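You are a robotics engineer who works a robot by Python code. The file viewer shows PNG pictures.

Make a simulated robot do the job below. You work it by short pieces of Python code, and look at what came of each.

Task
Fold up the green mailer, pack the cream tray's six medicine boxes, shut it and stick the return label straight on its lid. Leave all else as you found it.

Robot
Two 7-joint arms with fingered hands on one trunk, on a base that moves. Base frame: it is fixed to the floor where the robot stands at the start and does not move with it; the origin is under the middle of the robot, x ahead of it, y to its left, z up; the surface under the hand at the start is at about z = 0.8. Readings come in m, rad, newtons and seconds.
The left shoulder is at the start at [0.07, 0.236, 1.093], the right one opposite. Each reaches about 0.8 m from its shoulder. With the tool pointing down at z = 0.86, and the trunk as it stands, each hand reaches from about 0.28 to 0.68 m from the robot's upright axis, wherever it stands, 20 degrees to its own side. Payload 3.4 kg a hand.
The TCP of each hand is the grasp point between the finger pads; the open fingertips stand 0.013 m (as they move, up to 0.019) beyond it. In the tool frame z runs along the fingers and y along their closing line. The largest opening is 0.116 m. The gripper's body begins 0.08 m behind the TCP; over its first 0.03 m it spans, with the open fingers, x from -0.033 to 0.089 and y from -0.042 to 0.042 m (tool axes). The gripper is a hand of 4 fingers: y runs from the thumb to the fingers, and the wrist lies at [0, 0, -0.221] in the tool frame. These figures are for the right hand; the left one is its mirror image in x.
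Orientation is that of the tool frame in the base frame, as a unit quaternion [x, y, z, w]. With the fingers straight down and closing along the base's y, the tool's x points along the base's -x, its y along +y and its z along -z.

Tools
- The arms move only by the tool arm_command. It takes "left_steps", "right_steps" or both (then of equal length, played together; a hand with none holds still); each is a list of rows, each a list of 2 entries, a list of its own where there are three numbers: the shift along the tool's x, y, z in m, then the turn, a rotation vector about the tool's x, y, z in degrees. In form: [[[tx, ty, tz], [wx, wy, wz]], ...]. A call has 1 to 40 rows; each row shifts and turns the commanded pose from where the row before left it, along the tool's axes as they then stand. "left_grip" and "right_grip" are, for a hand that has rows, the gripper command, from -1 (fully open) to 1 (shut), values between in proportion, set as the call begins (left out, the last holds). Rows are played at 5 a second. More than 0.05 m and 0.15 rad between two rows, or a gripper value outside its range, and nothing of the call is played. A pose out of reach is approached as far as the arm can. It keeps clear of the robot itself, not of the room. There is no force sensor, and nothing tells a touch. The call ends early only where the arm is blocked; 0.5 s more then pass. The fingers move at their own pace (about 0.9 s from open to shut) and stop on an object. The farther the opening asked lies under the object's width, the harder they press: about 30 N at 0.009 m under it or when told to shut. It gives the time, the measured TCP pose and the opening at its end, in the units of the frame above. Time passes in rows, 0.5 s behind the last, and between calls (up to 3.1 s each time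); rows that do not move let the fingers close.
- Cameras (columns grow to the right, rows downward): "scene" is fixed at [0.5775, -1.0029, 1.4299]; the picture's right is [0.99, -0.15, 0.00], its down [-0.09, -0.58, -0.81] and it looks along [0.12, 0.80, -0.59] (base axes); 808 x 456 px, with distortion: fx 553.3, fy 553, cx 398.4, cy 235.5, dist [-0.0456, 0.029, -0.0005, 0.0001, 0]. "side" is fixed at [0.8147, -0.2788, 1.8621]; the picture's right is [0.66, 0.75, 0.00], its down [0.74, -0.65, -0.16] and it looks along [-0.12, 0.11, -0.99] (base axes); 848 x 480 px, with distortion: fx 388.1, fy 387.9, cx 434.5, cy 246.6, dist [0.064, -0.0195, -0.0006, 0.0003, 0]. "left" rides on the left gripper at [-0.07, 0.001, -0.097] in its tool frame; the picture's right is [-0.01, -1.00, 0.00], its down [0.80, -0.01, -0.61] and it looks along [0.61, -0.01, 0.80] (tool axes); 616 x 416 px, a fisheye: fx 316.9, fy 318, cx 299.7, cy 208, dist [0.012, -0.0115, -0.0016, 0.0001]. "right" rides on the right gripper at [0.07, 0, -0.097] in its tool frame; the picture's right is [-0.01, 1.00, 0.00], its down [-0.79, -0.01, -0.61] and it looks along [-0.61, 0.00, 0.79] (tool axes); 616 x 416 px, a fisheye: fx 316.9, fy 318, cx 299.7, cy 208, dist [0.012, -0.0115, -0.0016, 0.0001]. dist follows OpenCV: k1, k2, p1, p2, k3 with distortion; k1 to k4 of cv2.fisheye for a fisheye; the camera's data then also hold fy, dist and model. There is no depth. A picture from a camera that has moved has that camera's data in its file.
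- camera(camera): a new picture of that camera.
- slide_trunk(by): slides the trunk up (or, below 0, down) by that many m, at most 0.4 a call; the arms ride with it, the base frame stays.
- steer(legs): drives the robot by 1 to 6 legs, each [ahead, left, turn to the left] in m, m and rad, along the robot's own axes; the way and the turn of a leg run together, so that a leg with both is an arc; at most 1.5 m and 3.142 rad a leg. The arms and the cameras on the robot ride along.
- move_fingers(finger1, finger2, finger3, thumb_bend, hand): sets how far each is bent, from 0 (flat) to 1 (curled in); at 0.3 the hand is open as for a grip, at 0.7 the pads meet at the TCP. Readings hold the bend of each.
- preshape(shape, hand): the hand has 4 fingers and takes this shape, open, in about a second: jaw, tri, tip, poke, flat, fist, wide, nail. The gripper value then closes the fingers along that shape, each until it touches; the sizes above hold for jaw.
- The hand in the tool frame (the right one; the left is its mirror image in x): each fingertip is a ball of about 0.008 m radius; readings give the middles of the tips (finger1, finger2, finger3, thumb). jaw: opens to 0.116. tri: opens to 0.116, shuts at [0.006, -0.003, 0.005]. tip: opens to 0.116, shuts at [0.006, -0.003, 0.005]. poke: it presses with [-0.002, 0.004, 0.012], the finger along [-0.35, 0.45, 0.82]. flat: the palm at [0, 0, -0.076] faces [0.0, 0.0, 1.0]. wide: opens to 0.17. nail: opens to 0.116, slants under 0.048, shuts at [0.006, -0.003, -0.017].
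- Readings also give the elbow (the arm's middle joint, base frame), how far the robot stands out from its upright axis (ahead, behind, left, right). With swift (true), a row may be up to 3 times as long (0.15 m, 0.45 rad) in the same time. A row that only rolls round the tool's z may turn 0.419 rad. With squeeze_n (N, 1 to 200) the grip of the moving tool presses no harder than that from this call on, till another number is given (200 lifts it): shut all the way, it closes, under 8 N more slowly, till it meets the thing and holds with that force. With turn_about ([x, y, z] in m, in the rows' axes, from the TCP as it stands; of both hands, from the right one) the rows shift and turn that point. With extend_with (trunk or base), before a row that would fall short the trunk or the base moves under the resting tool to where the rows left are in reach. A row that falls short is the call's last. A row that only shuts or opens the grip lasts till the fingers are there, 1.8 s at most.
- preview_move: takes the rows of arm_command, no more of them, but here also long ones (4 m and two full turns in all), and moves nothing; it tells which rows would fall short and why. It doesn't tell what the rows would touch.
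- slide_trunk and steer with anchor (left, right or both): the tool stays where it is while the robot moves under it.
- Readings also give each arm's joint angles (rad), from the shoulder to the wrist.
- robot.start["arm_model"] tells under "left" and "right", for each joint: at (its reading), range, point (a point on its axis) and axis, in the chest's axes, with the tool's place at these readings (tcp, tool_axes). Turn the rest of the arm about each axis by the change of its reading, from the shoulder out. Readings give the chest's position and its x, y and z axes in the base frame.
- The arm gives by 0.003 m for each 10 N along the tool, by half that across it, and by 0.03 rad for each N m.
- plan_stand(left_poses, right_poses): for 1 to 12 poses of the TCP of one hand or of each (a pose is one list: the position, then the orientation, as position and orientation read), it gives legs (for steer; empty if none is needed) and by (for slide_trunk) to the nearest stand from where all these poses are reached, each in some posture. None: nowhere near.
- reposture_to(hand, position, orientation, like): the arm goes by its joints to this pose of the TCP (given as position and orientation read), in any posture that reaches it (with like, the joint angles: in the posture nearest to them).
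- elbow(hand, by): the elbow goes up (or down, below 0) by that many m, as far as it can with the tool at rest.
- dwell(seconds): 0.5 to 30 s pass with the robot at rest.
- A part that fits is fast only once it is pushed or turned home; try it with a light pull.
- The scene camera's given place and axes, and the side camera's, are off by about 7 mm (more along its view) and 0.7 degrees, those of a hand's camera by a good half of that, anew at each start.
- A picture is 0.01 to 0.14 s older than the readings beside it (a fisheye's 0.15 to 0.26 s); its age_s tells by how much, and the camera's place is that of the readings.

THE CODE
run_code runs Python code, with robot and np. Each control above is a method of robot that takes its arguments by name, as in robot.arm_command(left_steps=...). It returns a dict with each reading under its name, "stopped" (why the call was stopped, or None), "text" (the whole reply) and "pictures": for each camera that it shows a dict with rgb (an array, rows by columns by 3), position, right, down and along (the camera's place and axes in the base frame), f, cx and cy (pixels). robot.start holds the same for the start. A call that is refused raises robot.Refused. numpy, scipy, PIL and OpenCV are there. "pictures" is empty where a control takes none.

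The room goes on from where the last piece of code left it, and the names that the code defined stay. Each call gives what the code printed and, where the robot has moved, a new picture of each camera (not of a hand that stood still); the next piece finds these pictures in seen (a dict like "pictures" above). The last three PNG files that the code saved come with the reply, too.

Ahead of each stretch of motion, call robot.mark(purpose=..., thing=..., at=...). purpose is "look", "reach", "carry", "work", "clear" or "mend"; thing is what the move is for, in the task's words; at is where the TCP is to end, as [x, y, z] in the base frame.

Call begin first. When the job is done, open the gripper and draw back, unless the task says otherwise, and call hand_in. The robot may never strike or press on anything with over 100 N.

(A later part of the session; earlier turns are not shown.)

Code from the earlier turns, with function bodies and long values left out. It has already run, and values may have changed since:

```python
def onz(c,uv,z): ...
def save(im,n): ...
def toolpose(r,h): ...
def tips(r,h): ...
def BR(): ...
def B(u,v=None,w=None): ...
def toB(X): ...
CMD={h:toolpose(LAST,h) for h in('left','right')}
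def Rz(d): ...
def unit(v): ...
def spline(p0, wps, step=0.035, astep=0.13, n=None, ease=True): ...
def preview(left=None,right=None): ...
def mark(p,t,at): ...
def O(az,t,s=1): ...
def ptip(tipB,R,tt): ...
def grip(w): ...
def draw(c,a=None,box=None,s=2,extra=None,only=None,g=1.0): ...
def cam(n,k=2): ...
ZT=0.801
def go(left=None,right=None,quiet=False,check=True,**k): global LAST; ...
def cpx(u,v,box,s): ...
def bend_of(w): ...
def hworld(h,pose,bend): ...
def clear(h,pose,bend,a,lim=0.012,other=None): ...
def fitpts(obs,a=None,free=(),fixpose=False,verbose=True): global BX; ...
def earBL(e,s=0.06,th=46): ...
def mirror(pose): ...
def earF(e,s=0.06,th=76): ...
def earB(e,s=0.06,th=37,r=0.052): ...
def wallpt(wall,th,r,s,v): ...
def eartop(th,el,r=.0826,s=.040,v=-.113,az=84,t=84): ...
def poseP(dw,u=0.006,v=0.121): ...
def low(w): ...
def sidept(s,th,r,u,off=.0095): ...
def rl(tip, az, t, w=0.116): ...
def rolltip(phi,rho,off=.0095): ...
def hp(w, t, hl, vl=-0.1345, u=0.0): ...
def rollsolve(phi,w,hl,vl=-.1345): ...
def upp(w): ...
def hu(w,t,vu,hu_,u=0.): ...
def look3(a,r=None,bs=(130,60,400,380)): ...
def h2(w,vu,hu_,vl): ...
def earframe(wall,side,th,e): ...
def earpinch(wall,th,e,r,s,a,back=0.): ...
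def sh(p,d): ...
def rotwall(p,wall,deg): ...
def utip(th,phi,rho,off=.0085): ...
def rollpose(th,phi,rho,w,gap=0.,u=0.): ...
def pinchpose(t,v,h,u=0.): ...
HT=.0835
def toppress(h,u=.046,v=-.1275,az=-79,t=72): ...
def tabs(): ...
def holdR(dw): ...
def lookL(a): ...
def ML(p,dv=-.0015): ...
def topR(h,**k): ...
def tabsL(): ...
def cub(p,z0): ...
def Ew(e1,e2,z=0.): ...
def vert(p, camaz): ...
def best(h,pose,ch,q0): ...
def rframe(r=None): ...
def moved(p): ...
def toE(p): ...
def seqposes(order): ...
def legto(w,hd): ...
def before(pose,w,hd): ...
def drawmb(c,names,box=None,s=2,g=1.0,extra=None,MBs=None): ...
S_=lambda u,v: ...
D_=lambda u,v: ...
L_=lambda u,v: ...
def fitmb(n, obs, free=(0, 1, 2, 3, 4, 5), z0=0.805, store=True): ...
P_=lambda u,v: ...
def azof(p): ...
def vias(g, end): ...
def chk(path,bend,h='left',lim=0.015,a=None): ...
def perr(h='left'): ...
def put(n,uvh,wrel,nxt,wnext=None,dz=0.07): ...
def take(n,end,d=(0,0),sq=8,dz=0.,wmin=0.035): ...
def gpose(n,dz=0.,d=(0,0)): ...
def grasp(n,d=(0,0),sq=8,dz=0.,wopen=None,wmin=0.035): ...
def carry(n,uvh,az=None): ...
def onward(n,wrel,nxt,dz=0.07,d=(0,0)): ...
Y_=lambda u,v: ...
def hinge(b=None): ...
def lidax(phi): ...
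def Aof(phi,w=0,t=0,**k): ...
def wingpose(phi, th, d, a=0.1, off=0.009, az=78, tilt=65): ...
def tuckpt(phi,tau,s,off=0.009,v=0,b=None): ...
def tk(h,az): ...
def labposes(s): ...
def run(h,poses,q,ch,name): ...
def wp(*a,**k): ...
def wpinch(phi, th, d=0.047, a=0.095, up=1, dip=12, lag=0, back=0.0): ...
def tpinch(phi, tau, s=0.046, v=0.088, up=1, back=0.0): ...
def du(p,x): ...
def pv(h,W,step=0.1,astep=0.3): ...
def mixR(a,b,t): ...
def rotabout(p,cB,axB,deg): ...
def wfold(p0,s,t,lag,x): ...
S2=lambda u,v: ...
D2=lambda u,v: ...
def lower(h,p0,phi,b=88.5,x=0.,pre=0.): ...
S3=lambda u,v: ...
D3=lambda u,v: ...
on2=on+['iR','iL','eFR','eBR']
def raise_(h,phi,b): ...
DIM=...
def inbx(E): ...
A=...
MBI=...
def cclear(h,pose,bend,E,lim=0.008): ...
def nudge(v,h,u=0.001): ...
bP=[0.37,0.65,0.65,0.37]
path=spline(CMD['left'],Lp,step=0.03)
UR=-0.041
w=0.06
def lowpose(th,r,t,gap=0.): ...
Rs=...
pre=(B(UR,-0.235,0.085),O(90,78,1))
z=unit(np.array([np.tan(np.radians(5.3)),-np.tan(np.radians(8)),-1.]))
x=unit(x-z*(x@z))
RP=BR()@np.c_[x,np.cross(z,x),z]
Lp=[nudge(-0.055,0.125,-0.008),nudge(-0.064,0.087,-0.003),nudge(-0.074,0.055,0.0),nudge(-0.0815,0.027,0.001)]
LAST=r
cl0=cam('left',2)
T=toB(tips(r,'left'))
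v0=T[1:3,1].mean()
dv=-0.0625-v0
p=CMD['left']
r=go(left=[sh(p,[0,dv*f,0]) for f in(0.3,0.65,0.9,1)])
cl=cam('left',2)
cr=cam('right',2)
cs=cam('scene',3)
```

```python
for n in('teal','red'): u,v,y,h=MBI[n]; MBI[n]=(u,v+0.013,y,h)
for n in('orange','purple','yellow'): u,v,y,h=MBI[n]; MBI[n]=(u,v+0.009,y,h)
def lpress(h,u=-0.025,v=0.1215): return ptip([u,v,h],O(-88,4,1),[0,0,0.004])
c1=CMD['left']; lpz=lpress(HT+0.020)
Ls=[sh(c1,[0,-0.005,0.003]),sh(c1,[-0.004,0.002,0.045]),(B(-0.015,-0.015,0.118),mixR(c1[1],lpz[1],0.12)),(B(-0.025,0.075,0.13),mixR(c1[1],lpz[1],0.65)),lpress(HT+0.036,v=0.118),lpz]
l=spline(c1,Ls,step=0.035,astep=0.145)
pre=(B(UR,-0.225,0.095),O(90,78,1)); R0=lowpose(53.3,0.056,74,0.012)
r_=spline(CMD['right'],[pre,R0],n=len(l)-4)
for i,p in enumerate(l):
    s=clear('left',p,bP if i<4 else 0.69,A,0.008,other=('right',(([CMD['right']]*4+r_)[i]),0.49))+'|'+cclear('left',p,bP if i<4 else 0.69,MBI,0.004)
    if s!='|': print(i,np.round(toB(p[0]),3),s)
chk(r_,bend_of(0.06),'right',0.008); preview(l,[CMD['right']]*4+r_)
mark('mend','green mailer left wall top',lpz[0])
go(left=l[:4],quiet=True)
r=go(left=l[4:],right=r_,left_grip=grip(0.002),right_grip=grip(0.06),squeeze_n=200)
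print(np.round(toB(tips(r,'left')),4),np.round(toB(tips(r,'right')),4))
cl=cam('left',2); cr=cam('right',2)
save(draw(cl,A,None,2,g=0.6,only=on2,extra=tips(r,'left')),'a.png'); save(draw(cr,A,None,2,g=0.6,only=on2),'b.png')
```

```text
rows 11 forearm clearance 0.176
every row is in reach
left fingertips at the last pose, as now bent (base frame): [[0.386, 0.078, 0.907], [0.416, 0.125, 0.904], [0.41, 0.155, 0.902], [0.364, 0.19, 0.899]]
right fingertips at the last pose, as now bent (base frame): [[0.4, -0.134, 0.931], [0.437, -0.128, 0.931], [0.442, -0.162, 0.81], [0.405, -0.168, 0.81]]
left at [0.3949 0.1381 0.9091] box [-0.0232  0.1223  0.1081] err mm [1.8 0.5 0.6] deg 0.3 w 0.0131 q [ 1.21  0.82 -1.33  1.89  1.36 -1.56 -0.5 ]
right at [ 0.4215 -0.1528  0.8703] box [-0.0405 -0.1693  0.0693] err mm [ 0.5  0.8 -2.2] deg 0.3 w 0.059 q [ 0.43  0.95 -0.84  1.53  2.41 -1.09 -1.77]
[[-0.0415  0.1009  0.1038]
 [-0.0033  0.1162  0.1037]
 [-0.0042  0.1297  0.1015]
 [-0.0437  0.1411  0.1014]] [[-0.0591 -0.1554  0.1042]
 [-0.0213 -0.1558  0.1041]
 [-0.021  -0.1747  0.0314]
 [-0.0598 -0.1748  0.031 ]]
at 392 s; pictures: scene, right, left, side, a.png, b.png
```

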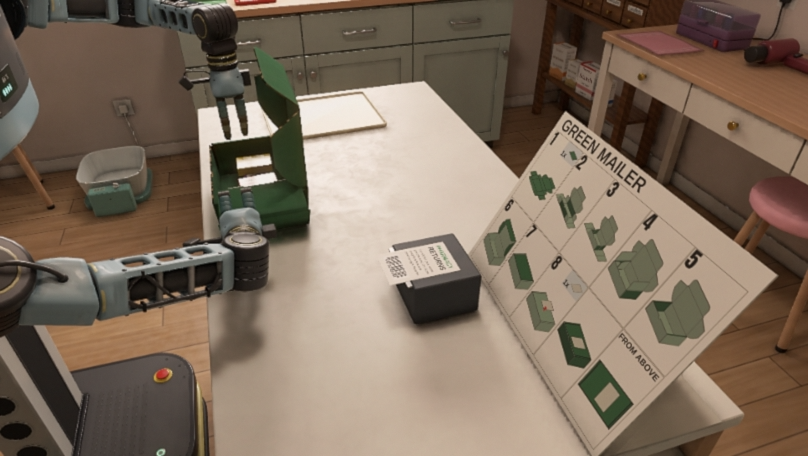

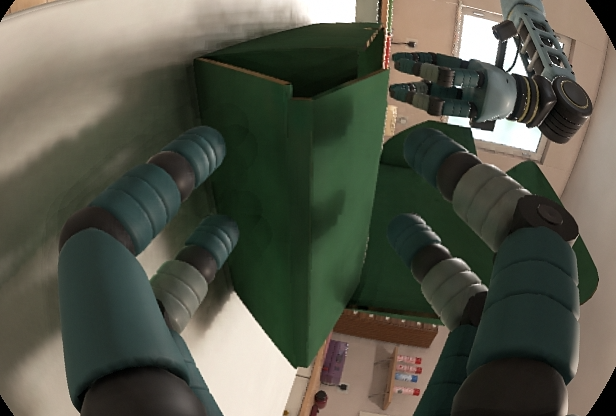

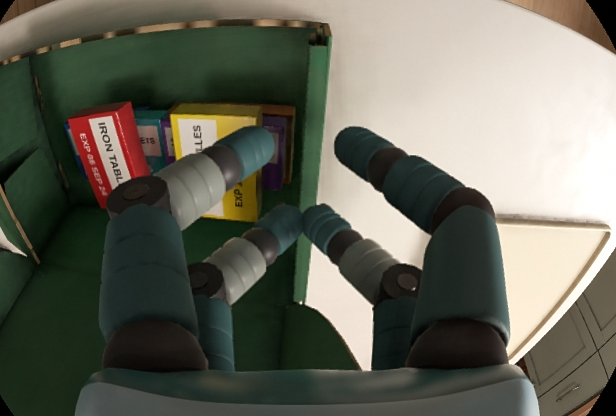

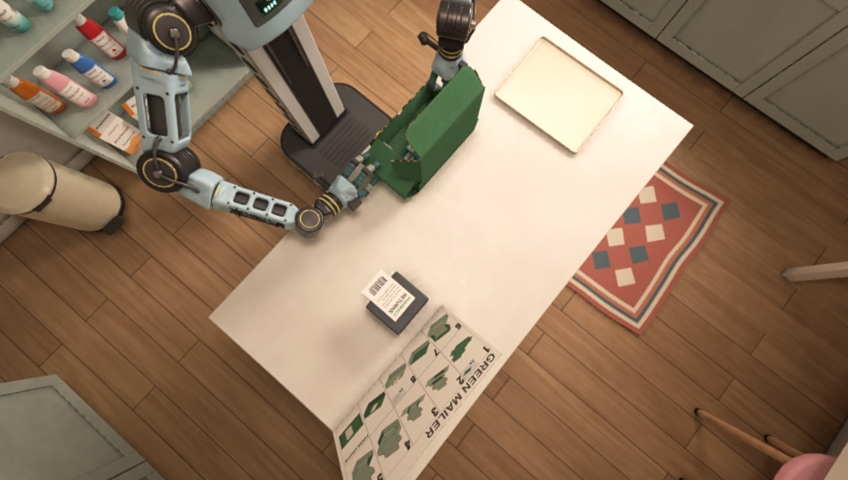

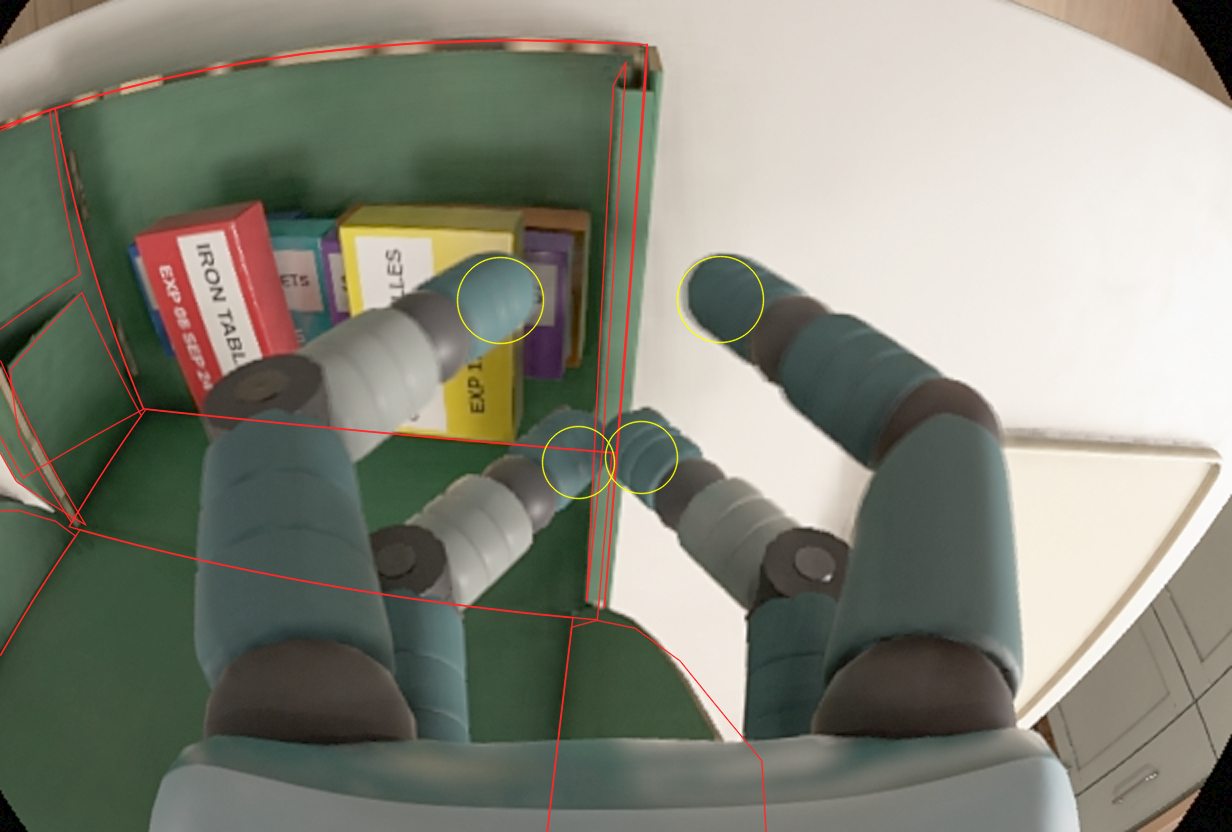

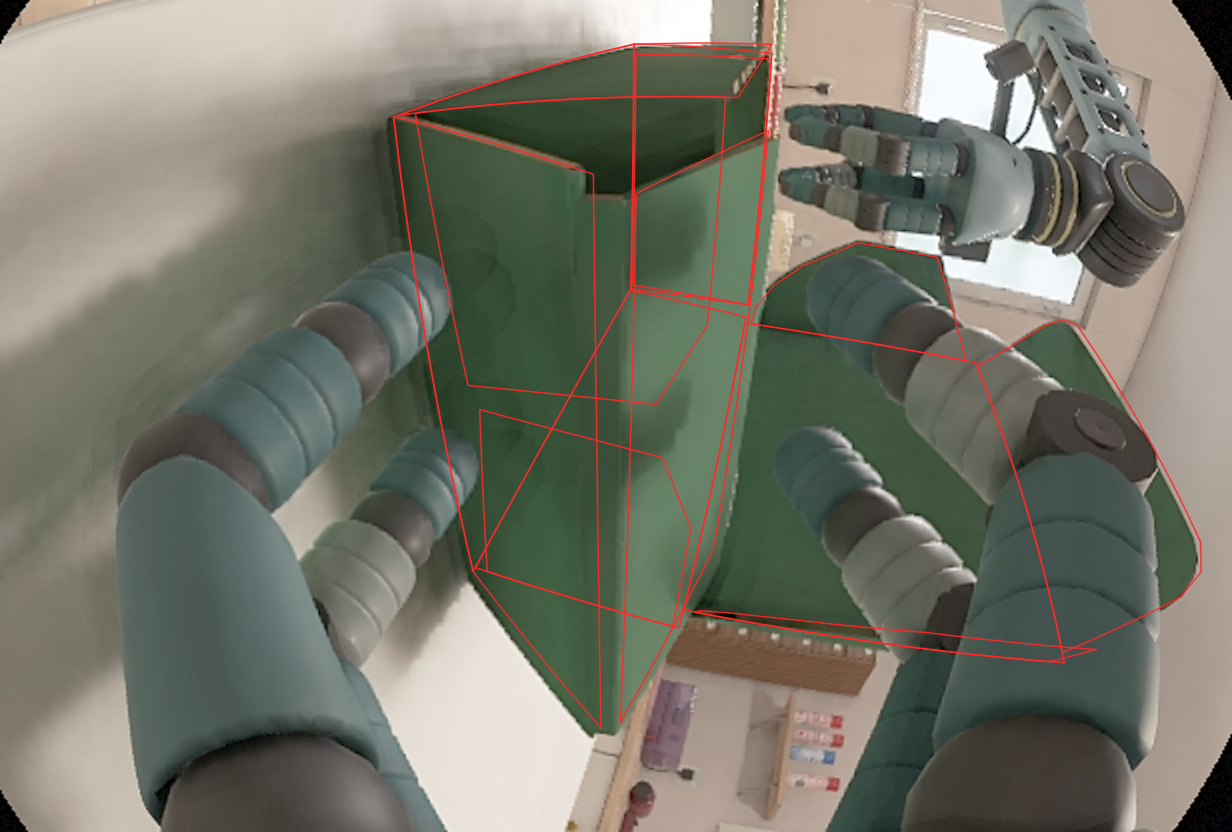

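```python
print('orange end',np.round(toB(onz(cl,np.array([L_(591,213),L_(583,366)]),ZT+0.021)),4),'blue end',np.round(toB(onz(cl,np.array([L_(131,246)]),ZT+0.016)),4),'red',np.round(toB(onz(cl,np.array([L_(137,240)]),ZT+0.048)),4))
c1=CMD['left']; mark('mend','green mailer left wall top',sh(c1,[0,0,-0.016])[0])
r=go(left=[sh(c1,[0,0,-d]) for d in(0.006,0.011,0.014,0.0155)]); print(np.round(toB(tips(r,'left')),4))
Rs=[lowpose(58,0.05,70),lowpose(67,0.046,61),lowpose(77,0.040,51),lowpose(86,0.035,42),rollpose(88,116,0.047,w,u=UR)]
Rs=[sh(p,[0,0,0.0015]) for p in Rs]
mark('mend','green mailer right side wall',Rs[-1][0])
r=go(right=spline(CMD['right'],Rs,step=0.016,astep=0.1)); print(np.round(toB(tips(r,'right')),4))
a=dict(A,oR=87,iR=120)
cl=cam('left',2); cr=cam('right',2); cs=cam('scene',3)
save(draw(cl,a,None,2,g=0.6,only=on2),'a.png'); save(draw(cr,a,None,2,g=0.6,only=on2),'b.png'); save(draw(cs,a,(180,110,340,260),5,g=0.6,only=on2),'c.png')
```

```text
orange end [[-0.0299  0.1112  0.021 ]
 [ 0.0261  0.1106  0.021 ]] blue end [[-0.0169 -0.0777  0.016 ]] red [[-0.0321 -0.0398  0.048 ]]
left at [0.3941 0.1392 0.894 ] box [-0.0238  0.1235  0.093 ] err mm [1.2 1.7 1. ] deg 0.2 w 0.0 q [ 1.2   0.82 -1.37  1.87  1.34 -1.52 -0.51]
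[[-0.0426  0.1154  0.0887]
 [-0.005   0.1196  0.0896]
 [-0.0047  0.1289  0.0879]
 [-0.0428  0.1249  0.09  ]]
right at [ 0.4109 -0.0929  0.8559] box [-0.042  -0.1085  0.0549] err mm [-1.   0.3 -0.4] deg 0.2 w 0.0598 q [ 0.83  0.88 -1.18  1.85  1.56 -1.   -0.84]
[[-0.0607 -0.0768  0.075 ]
 [-0.0232 -0.0757  0.0759]
 [-0.0232 -0.1357  0.0258]
 [-0.0593 -0.1354  0.0282]]
at 396 s; pictures: scene, right, left, side, a.png, b.png, c.png
```

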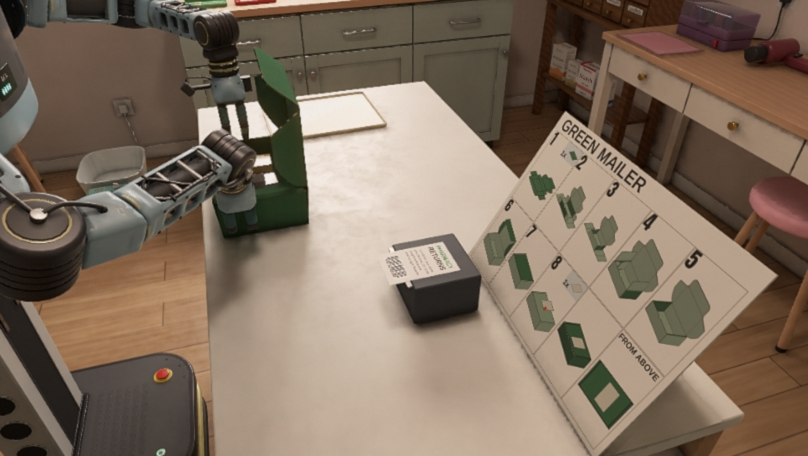

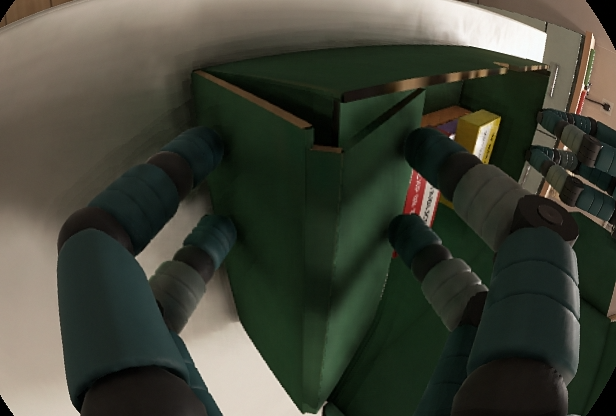

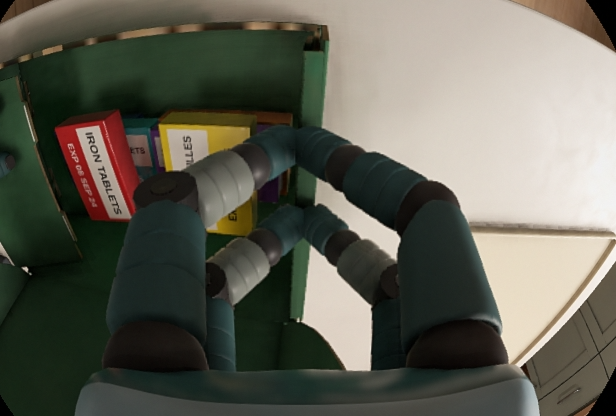

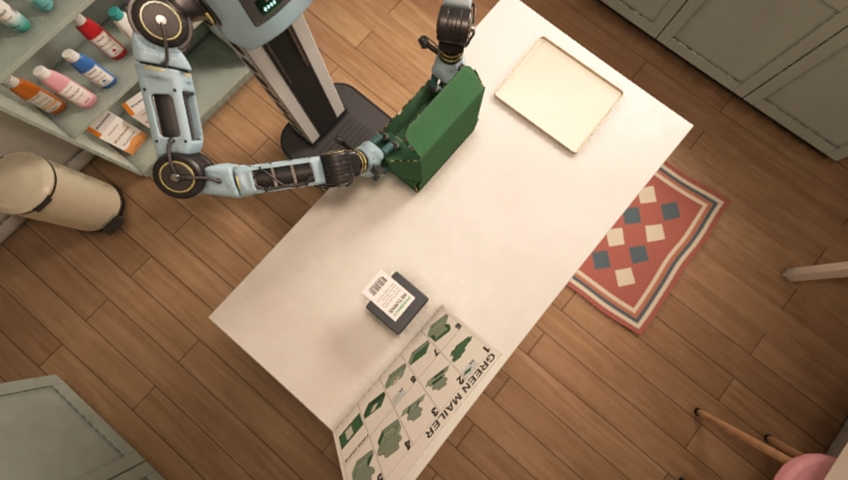

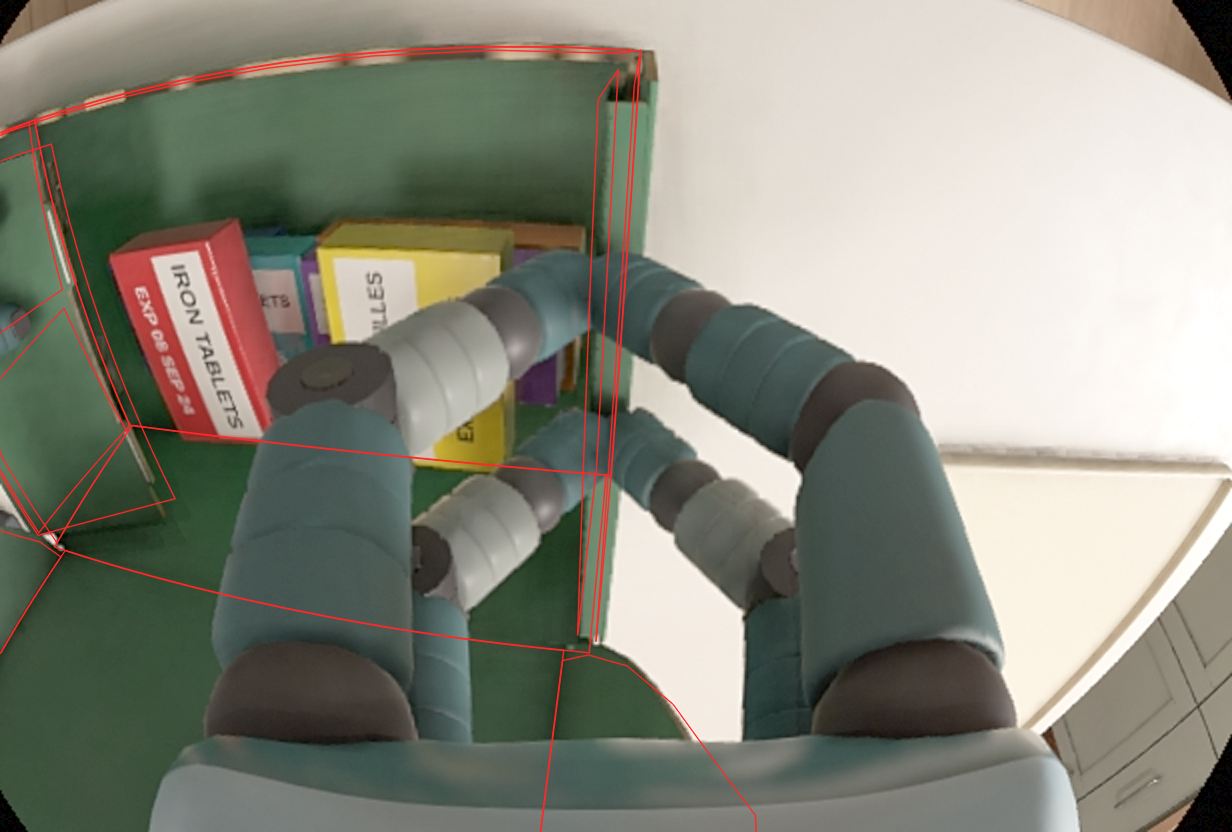

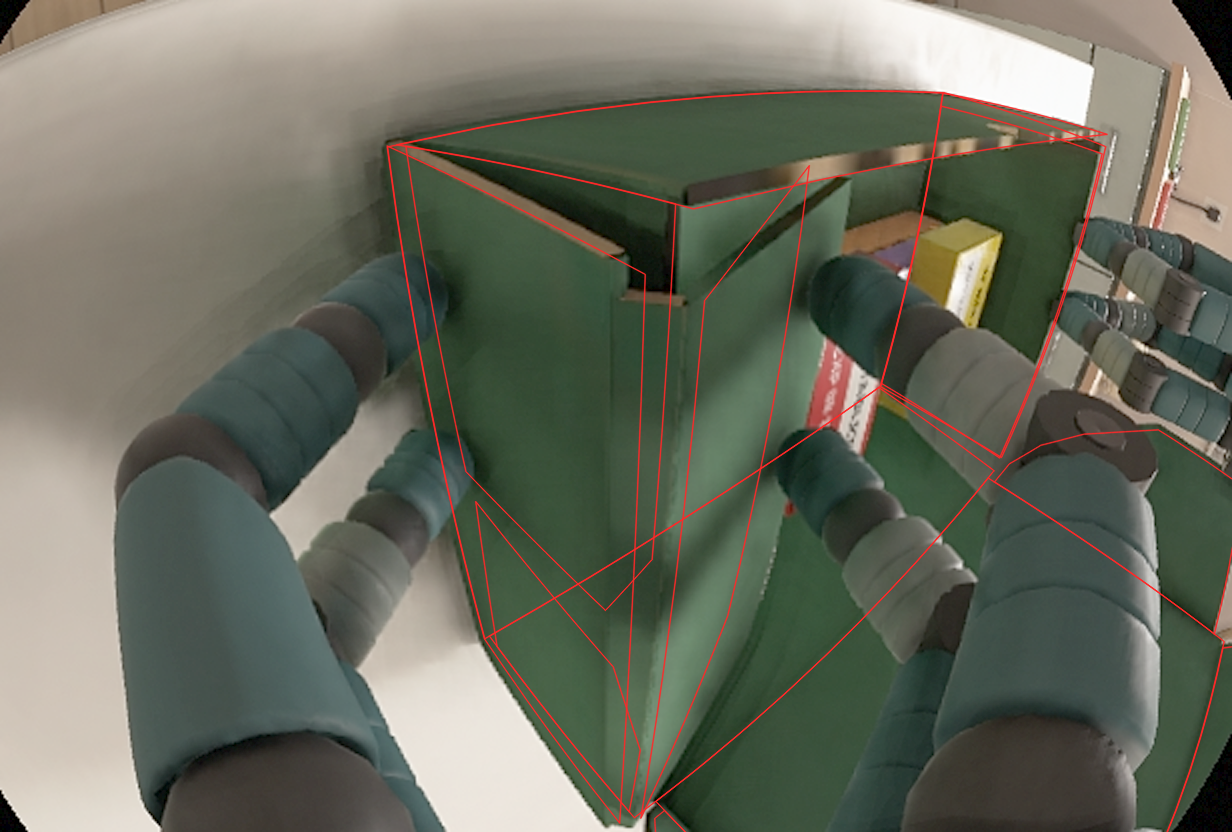

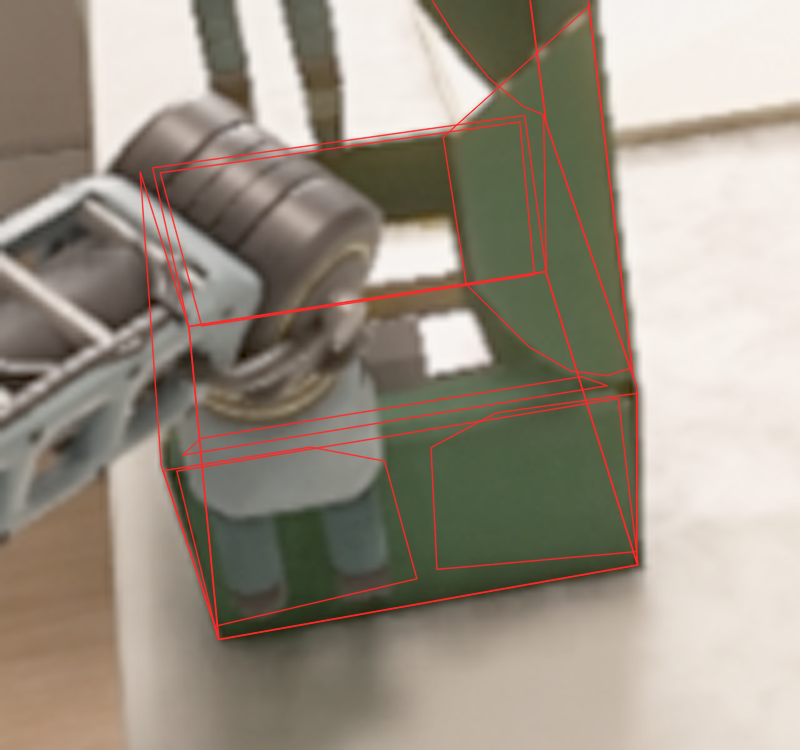

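```python
mark('mend','green mailer right inner wall',B(UR,-0.1225,0.045))
r=go(right=spline(CMD['right'],[hu(.06,24,-.080,.063,UR)],n=3),quiet=True)
err=(toolpose(r,'right')[0]-CMD['right'][0])@BR(); print(np.round(err,4))
cr0=cam('right',1); cl0=cam('left',1)
if err[2]<0.004:
    p0=CMD['right']; r=go(right=[p0]+spline(p0,[hu(.032,10,-.099,.044,UR)],n=4),right_grip=grip(.032))
print(np.round(toB(tips(r,'right')),4),r['right_width'])
a=dict(A,oR=88,iR=160)
cl=cam('left',2); cr=cam('right',2)
save(np.hstack([draw(cl0,None,(0,40,200,300),3,g=0.6),draw(cl,None,(0,40,200,300),3,g=0.6)]),'a.png'); save(draw(cr,None,None,2,g=0.55),'b.png')
```

```text
[-0.0008  0.0011  0.0007]
right at [ 0.4149 -0.1068  0.8455] box [-0.0401 -0.1229  0.0445] err mm [ 0.9  0.6 -0.3] deg 0.1 w 0.0315 q [ 1.06  0.69 -1.37  1.84  1.24 -1.39 -0.46]
[[-0.0593 -0.0985  0.0443]
 [-0.0215 -0.0979  0.0436]
 [-0.0206 -0.1447  0.0352]
 [-0.0586 -0.1443  0.0364]] 0.0315
at 399 s; pictures: scene, right, side, a.png, b.png
```

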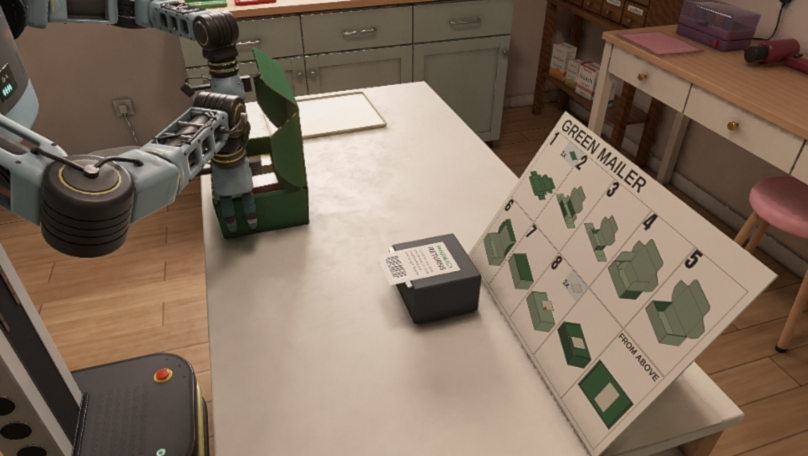

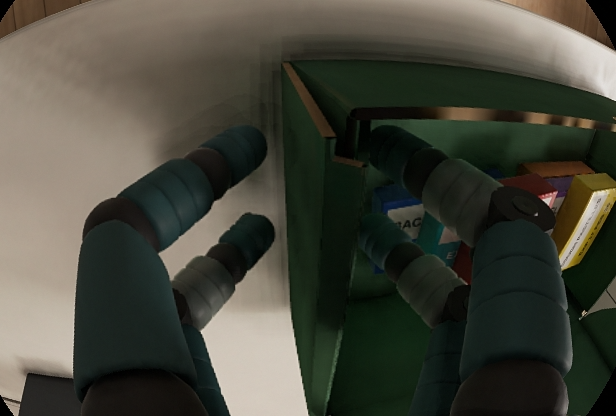

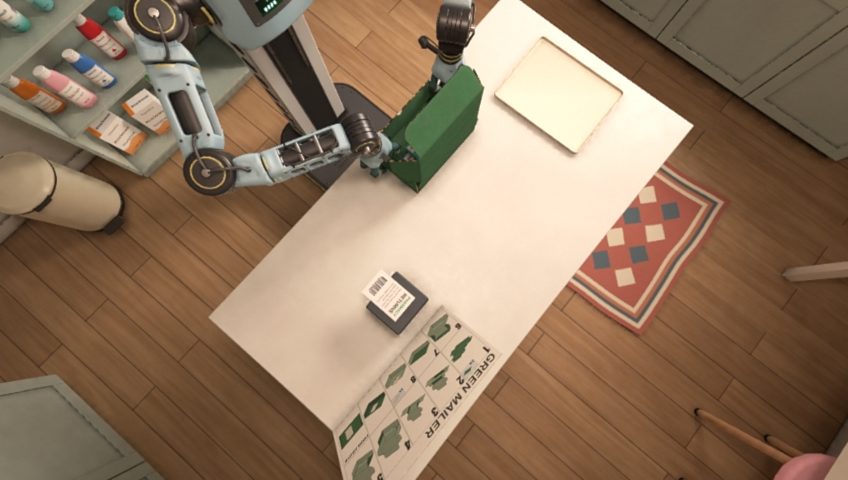

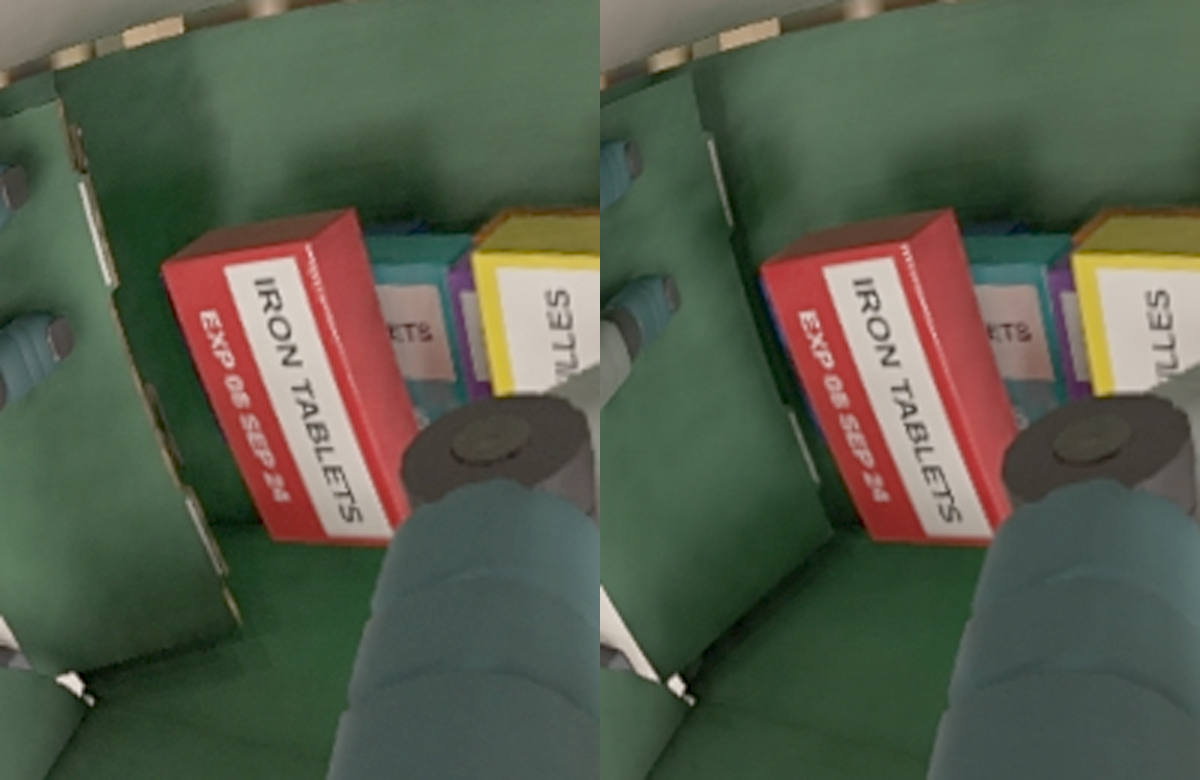

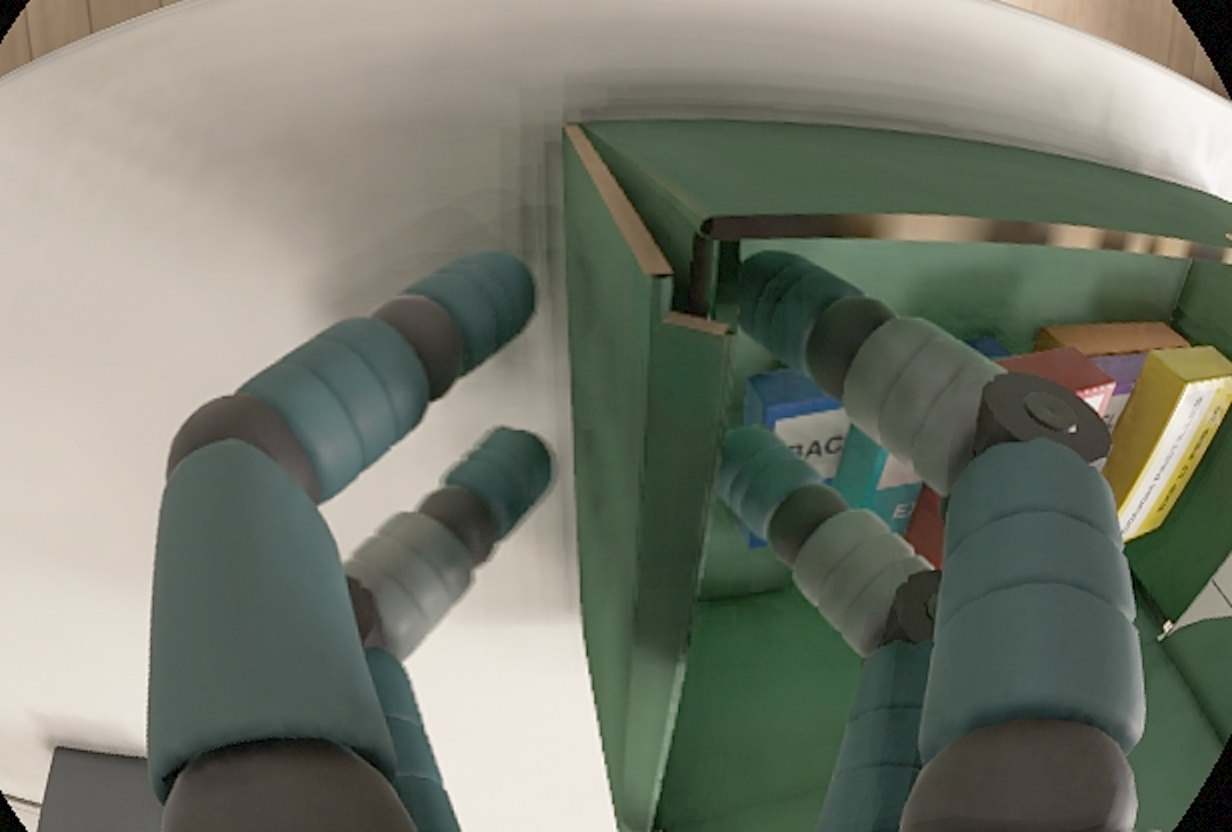

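```python
print('blue',np.round(toB(onz(cr,np.array([L_(752,408),L_(752,548)]),ZT+0.0155)),4))
pR=pinchpose(10,-.1235,.040,u=UR)
mark('mend','green mailer right tabs',pR[0])
r=go(right=[pR],right_grip=1,squeeze_n=20,quiet=True); print(np.round(toB(tips(r,'right')),4),r['right_width'],r['left_width'])
cl=cam('left',3); cr=cam('right',2)
save(draw(cl,None,(0,40,160,300),4,g=0.55),'a.png'); save(draw(cr,None,None,2,g=0.55),'b.png')
```

```text
blue [[-0.0126 -0.0825  0.0155]
 [ 0.0416 -0.0739  0.0155]]
[[-0.0593 -0.0971  0.0414]
 [-0.0209 -0.0969  0.0412]
 [-0.0215 -0.1361  0.0341]
 [-0.0597 -0.1354  0.0353]] 0.0187 0.0
at 400 s; pictures: scene, right, side, a.png, b.png
```

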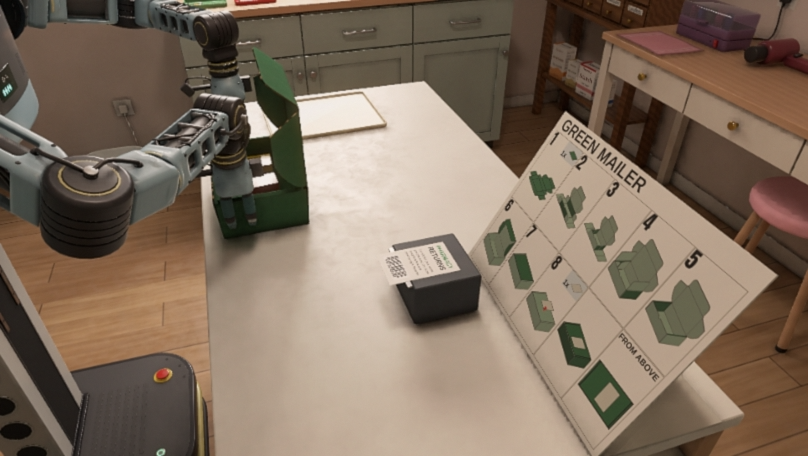

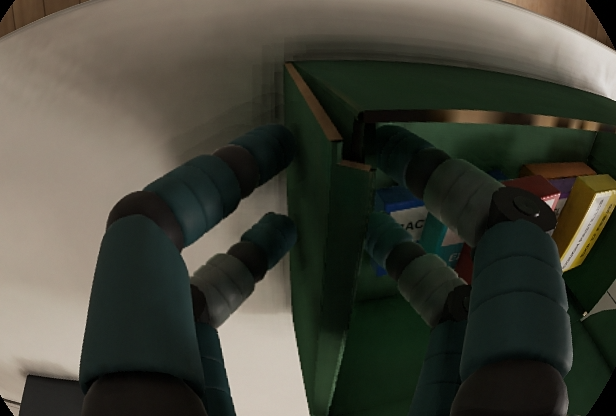

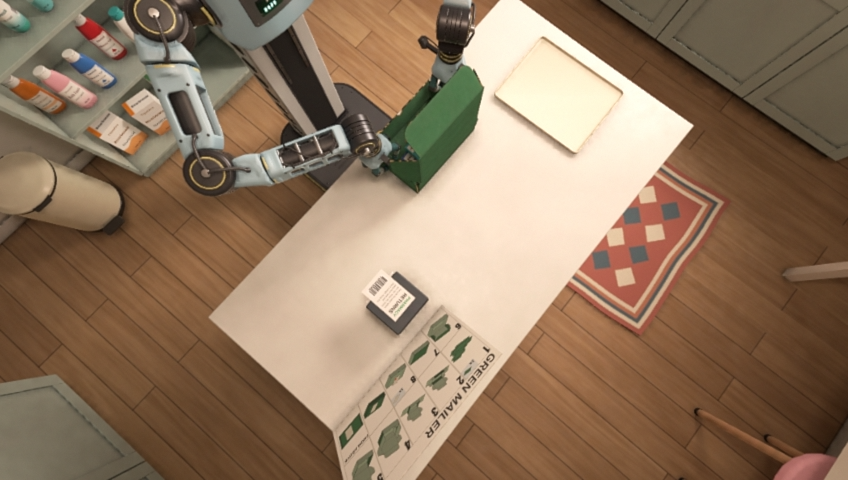

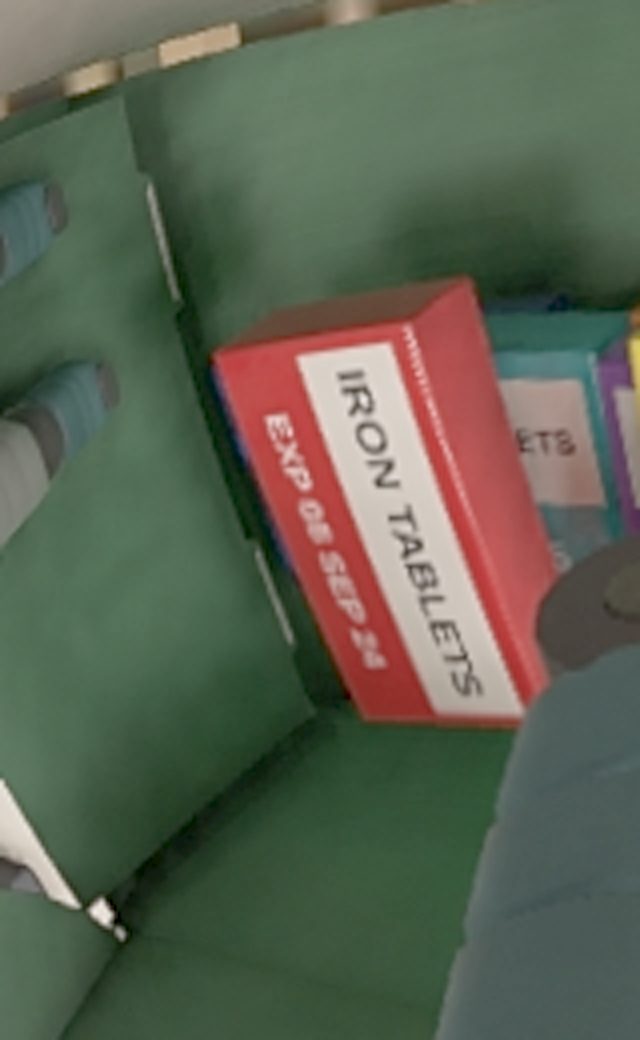

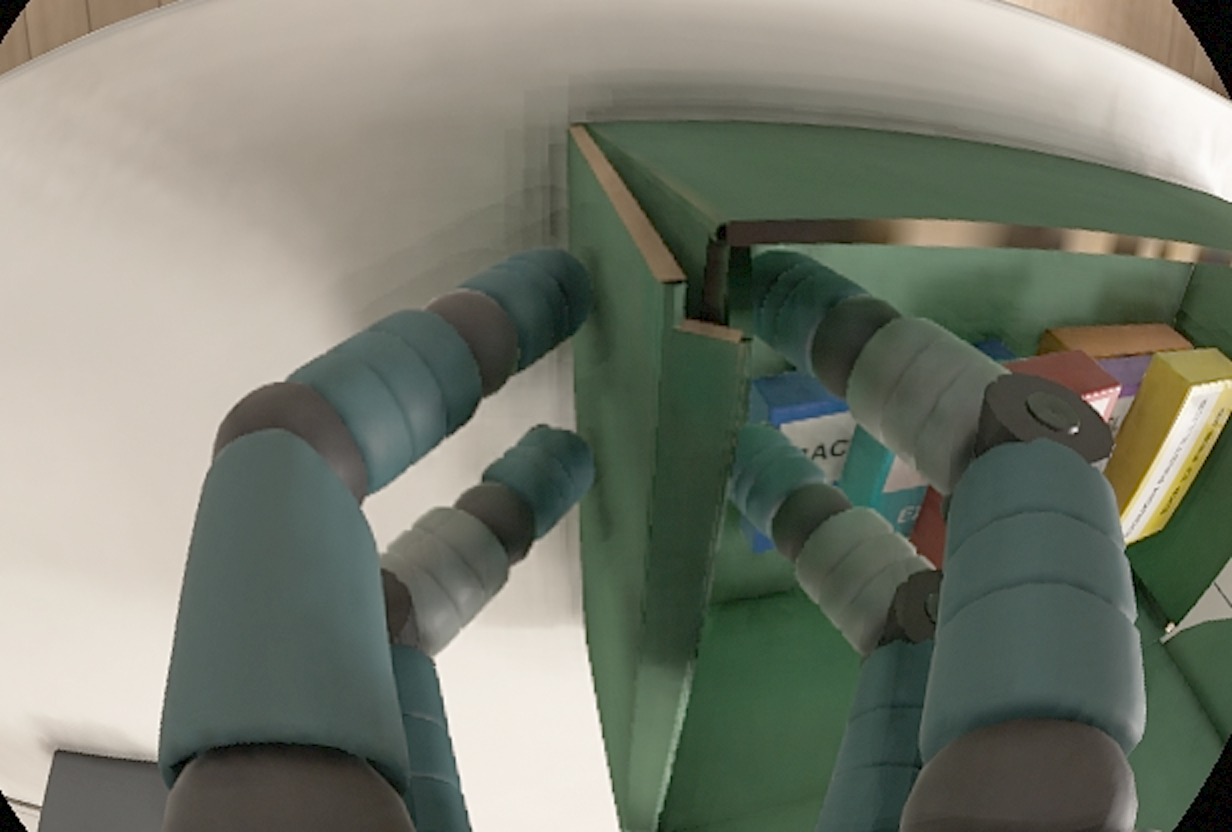

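```python
p1=pinchpose(14,-.1235,.0415,u=UR)
r=go(right=[p1,p1,p1],right_grip=1,squeeze_n=22); print(np.round(toB(tips(r,'right')),4),r['right_width'],r['right_bend'])
cl=cam('left',3); cr=cam('right',2)
save(draw(cl,None,(0,40,160,300),4,g=0.55),'a.png'); save(draw(cr,None,None,2,g=0.55),'b.png')
```

```text
right at [ 0.4139 -0.1083  0.8434] box [-0.0414 -0.1242  0.0424] err mm [-0.4  0.  -2. ] deg 0.7 w 0.0141 q [ 1.04  0.73 -1.35  1.85  1.27 -1.33 -0.5 ]
[[-0.0608 -0.1103  0.0433]
 [-0.0226 -0.1113  0.043 ]
 [-0.0227 -0.1287  0.0394]
 [-0.0594 -0.1301  0.0396]] 0.0141 [0.67, 0.67, 0.71, 0.68]
at 401 s; pictures: scene, right, side, a.png, b.png
```

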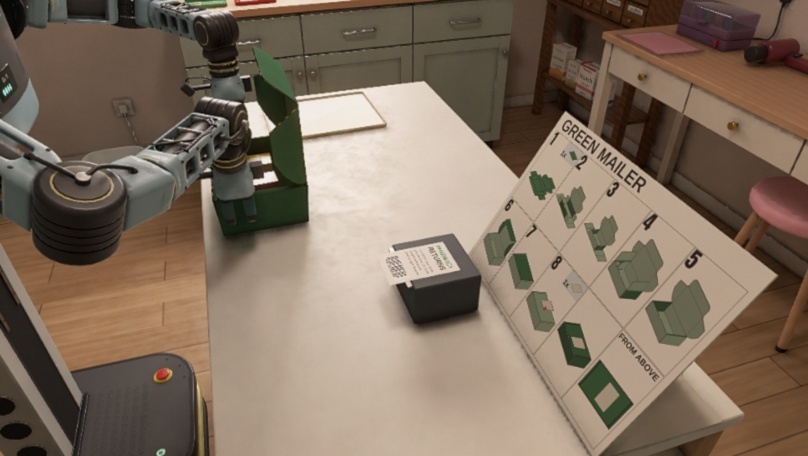

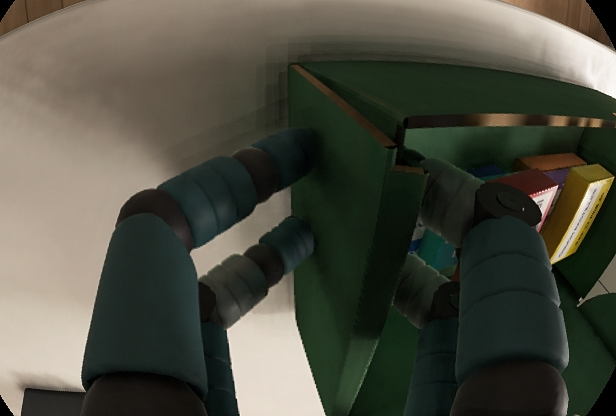

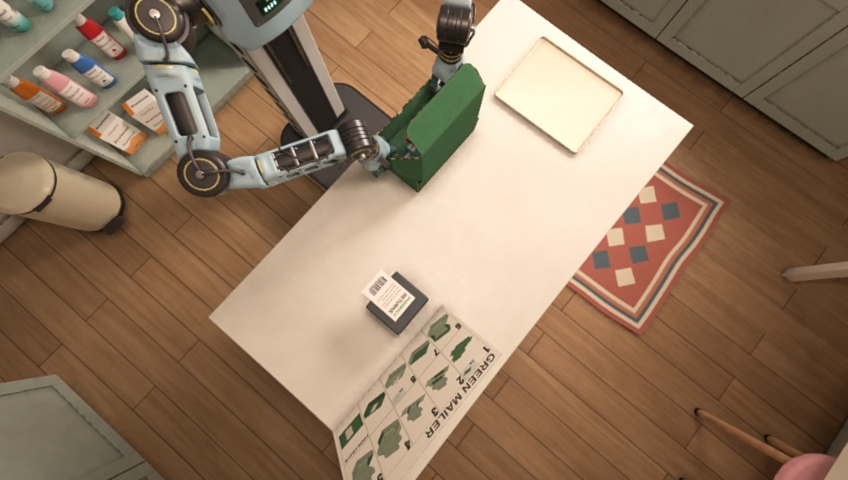

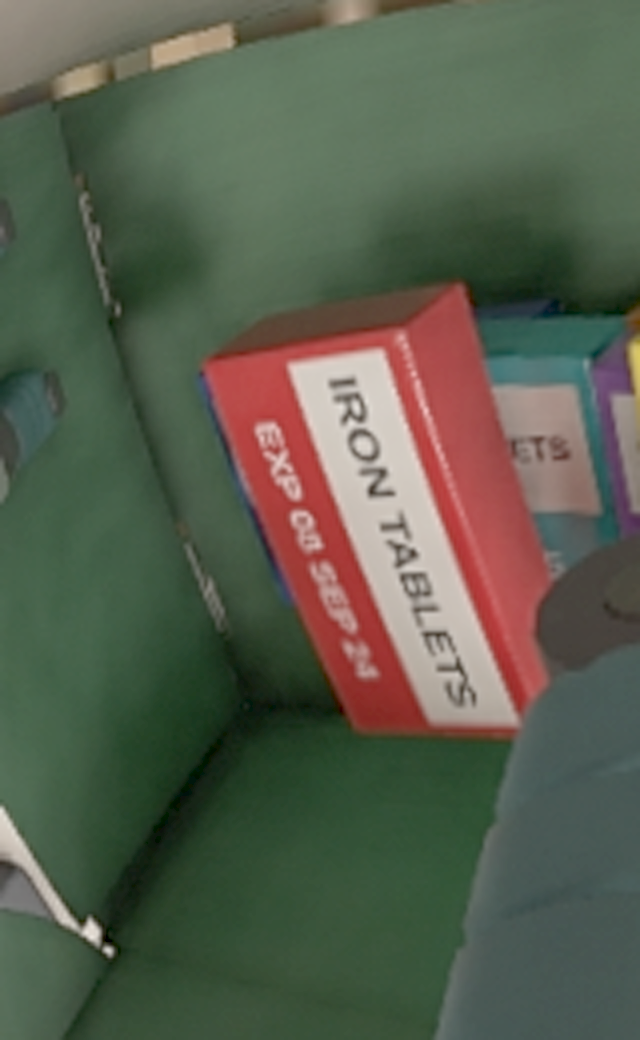

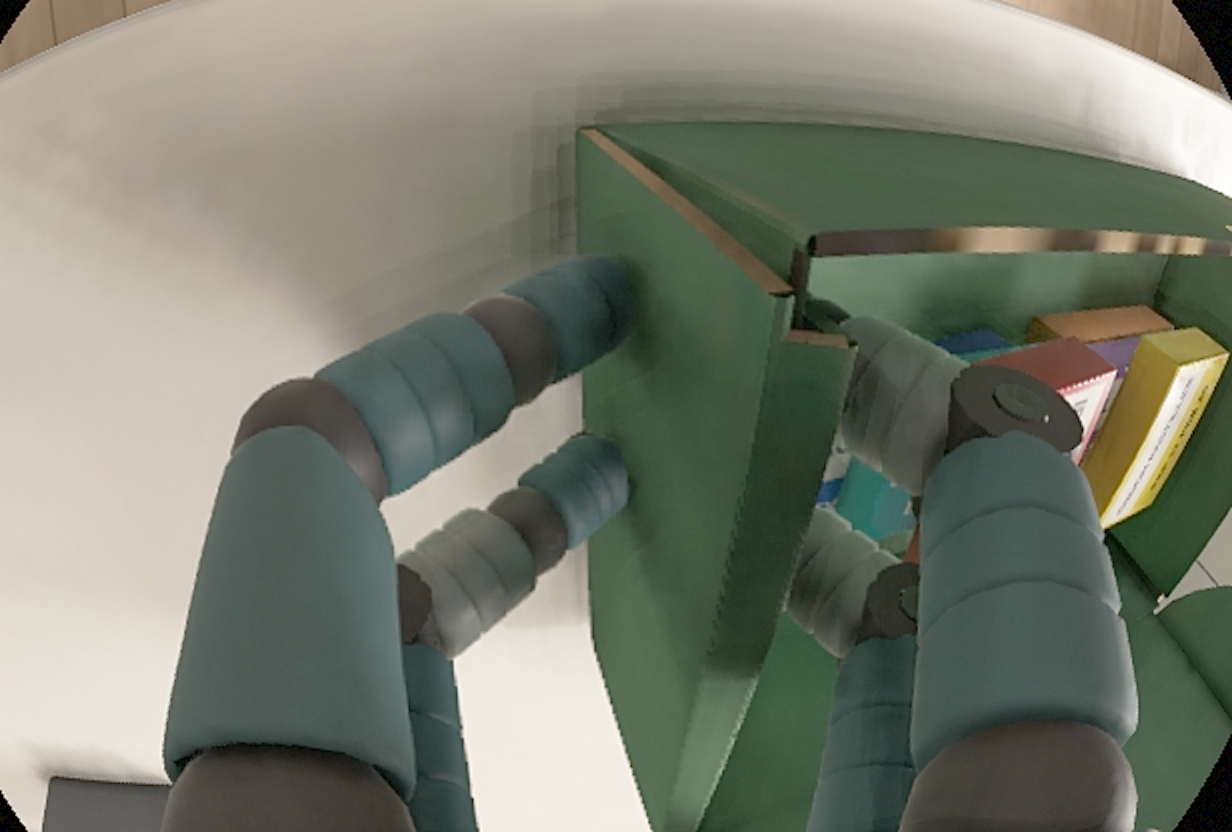

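```python
A.update(oR=90,iR=180); MBI['blue']=(0.002,-0.037,92,0.003)
pR=pinchpose(12,-.1245,.0365,u=UR)
def tp(h,**k): k.setdefault('u',0.038); k.setdefault('v',-0.1255); k.setdefault('az',-82); k.setdefault('t',70); return toppress(h,**k)
c1=CMD['left']
wl=[sh(c1,[0,0,0.022]),(B(0.0,0.04,0.13),O(-86,32,1)),tp(HT+.032,v=-.092,u=0.034),tp(HT+.017)]
l=spline(c1,wl,step=.04,astep=.14)
for i,p in enumerate(l+[tp(HT+0.003),tp(HT-0.003)]): print(i,np.round(toB(p[0]),3),clear('left',p,0.7,A,0.008,other=('right',pR,0.68)),'|',cclear('left',p,0.7,MBI))
chk(l,0.7,'left',-1); preview(left=l+[tp(HT-0.003)],right=[pR]*(len(l)+1));
```

```text
0 [-0.025  0.122  0.113]  | 
1 [-0.022  0.113  0.121]  | 
2 [-0.015  0.091  0.127]  | 
3 [-0.007  0.063  0.129]  | 
4 [0.001 0.037 0.13 ]  | 
5 [0.008 0.014 0.13 ]  | 
6 [ 0.014 -0.009  0.129]  | 
7 [ 0.021 -0.033  0.128]  | 
8 [ 0.028 -0.059  0.126] wL~wrist 4; HAND f1.tip~palm 34 | 
9 [ 0.033 -0.087  0.124] HAND f1.tip~palm 19 | 
10 [ 0.036 -0.111  0.115] HAND f4.1~f2.0 17 | 
11 [ 0.038 -0.123  0.109] wR~f2.tip -3; wR~f2.2 1; HAND f4.1~f2.0 15 | 
12 [ 0.038 -0.123  0.095] eBR~f3.tip -1; eBR~f3.2 0; wR~f2.tip -2; wR~f2.2 1; oR~f4.2 -3; oR~f3.tip -3; iR~f3.2 -4; iR~f4.2 -3; HAND f1.1~palm 16 | 
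13 [ 0.038 -0.123  0.089] eBR~f3.tip -7; eBR~f4.2 -2; wR~f2.tip -0; wR~f2.2 1; oR~f3.tip -6; oR~f4.2 -5; iR~f3.2 -6; iR~f4.2 -5; HAND f1.0~palm 14 | 
rows 12 forearm clearance 0.006
every row is in reach
left fingertips at the last pose, as now bent (base frame): [[0.477, -0.107, 0.895], [0.513, -0.095, 0.891], [0.512, -0.093, 0.882], [0.476, -0.103, 0.887]]
right fingertips at the last pose, as now bent (base frame): [[0.394, -0.097, 0.841], [0.432, -0.092, 0.84], [0.434, -0.111, 0.836], [0.398, -0.117, 0.837]]
at 401 s; pictures: scene, side
```

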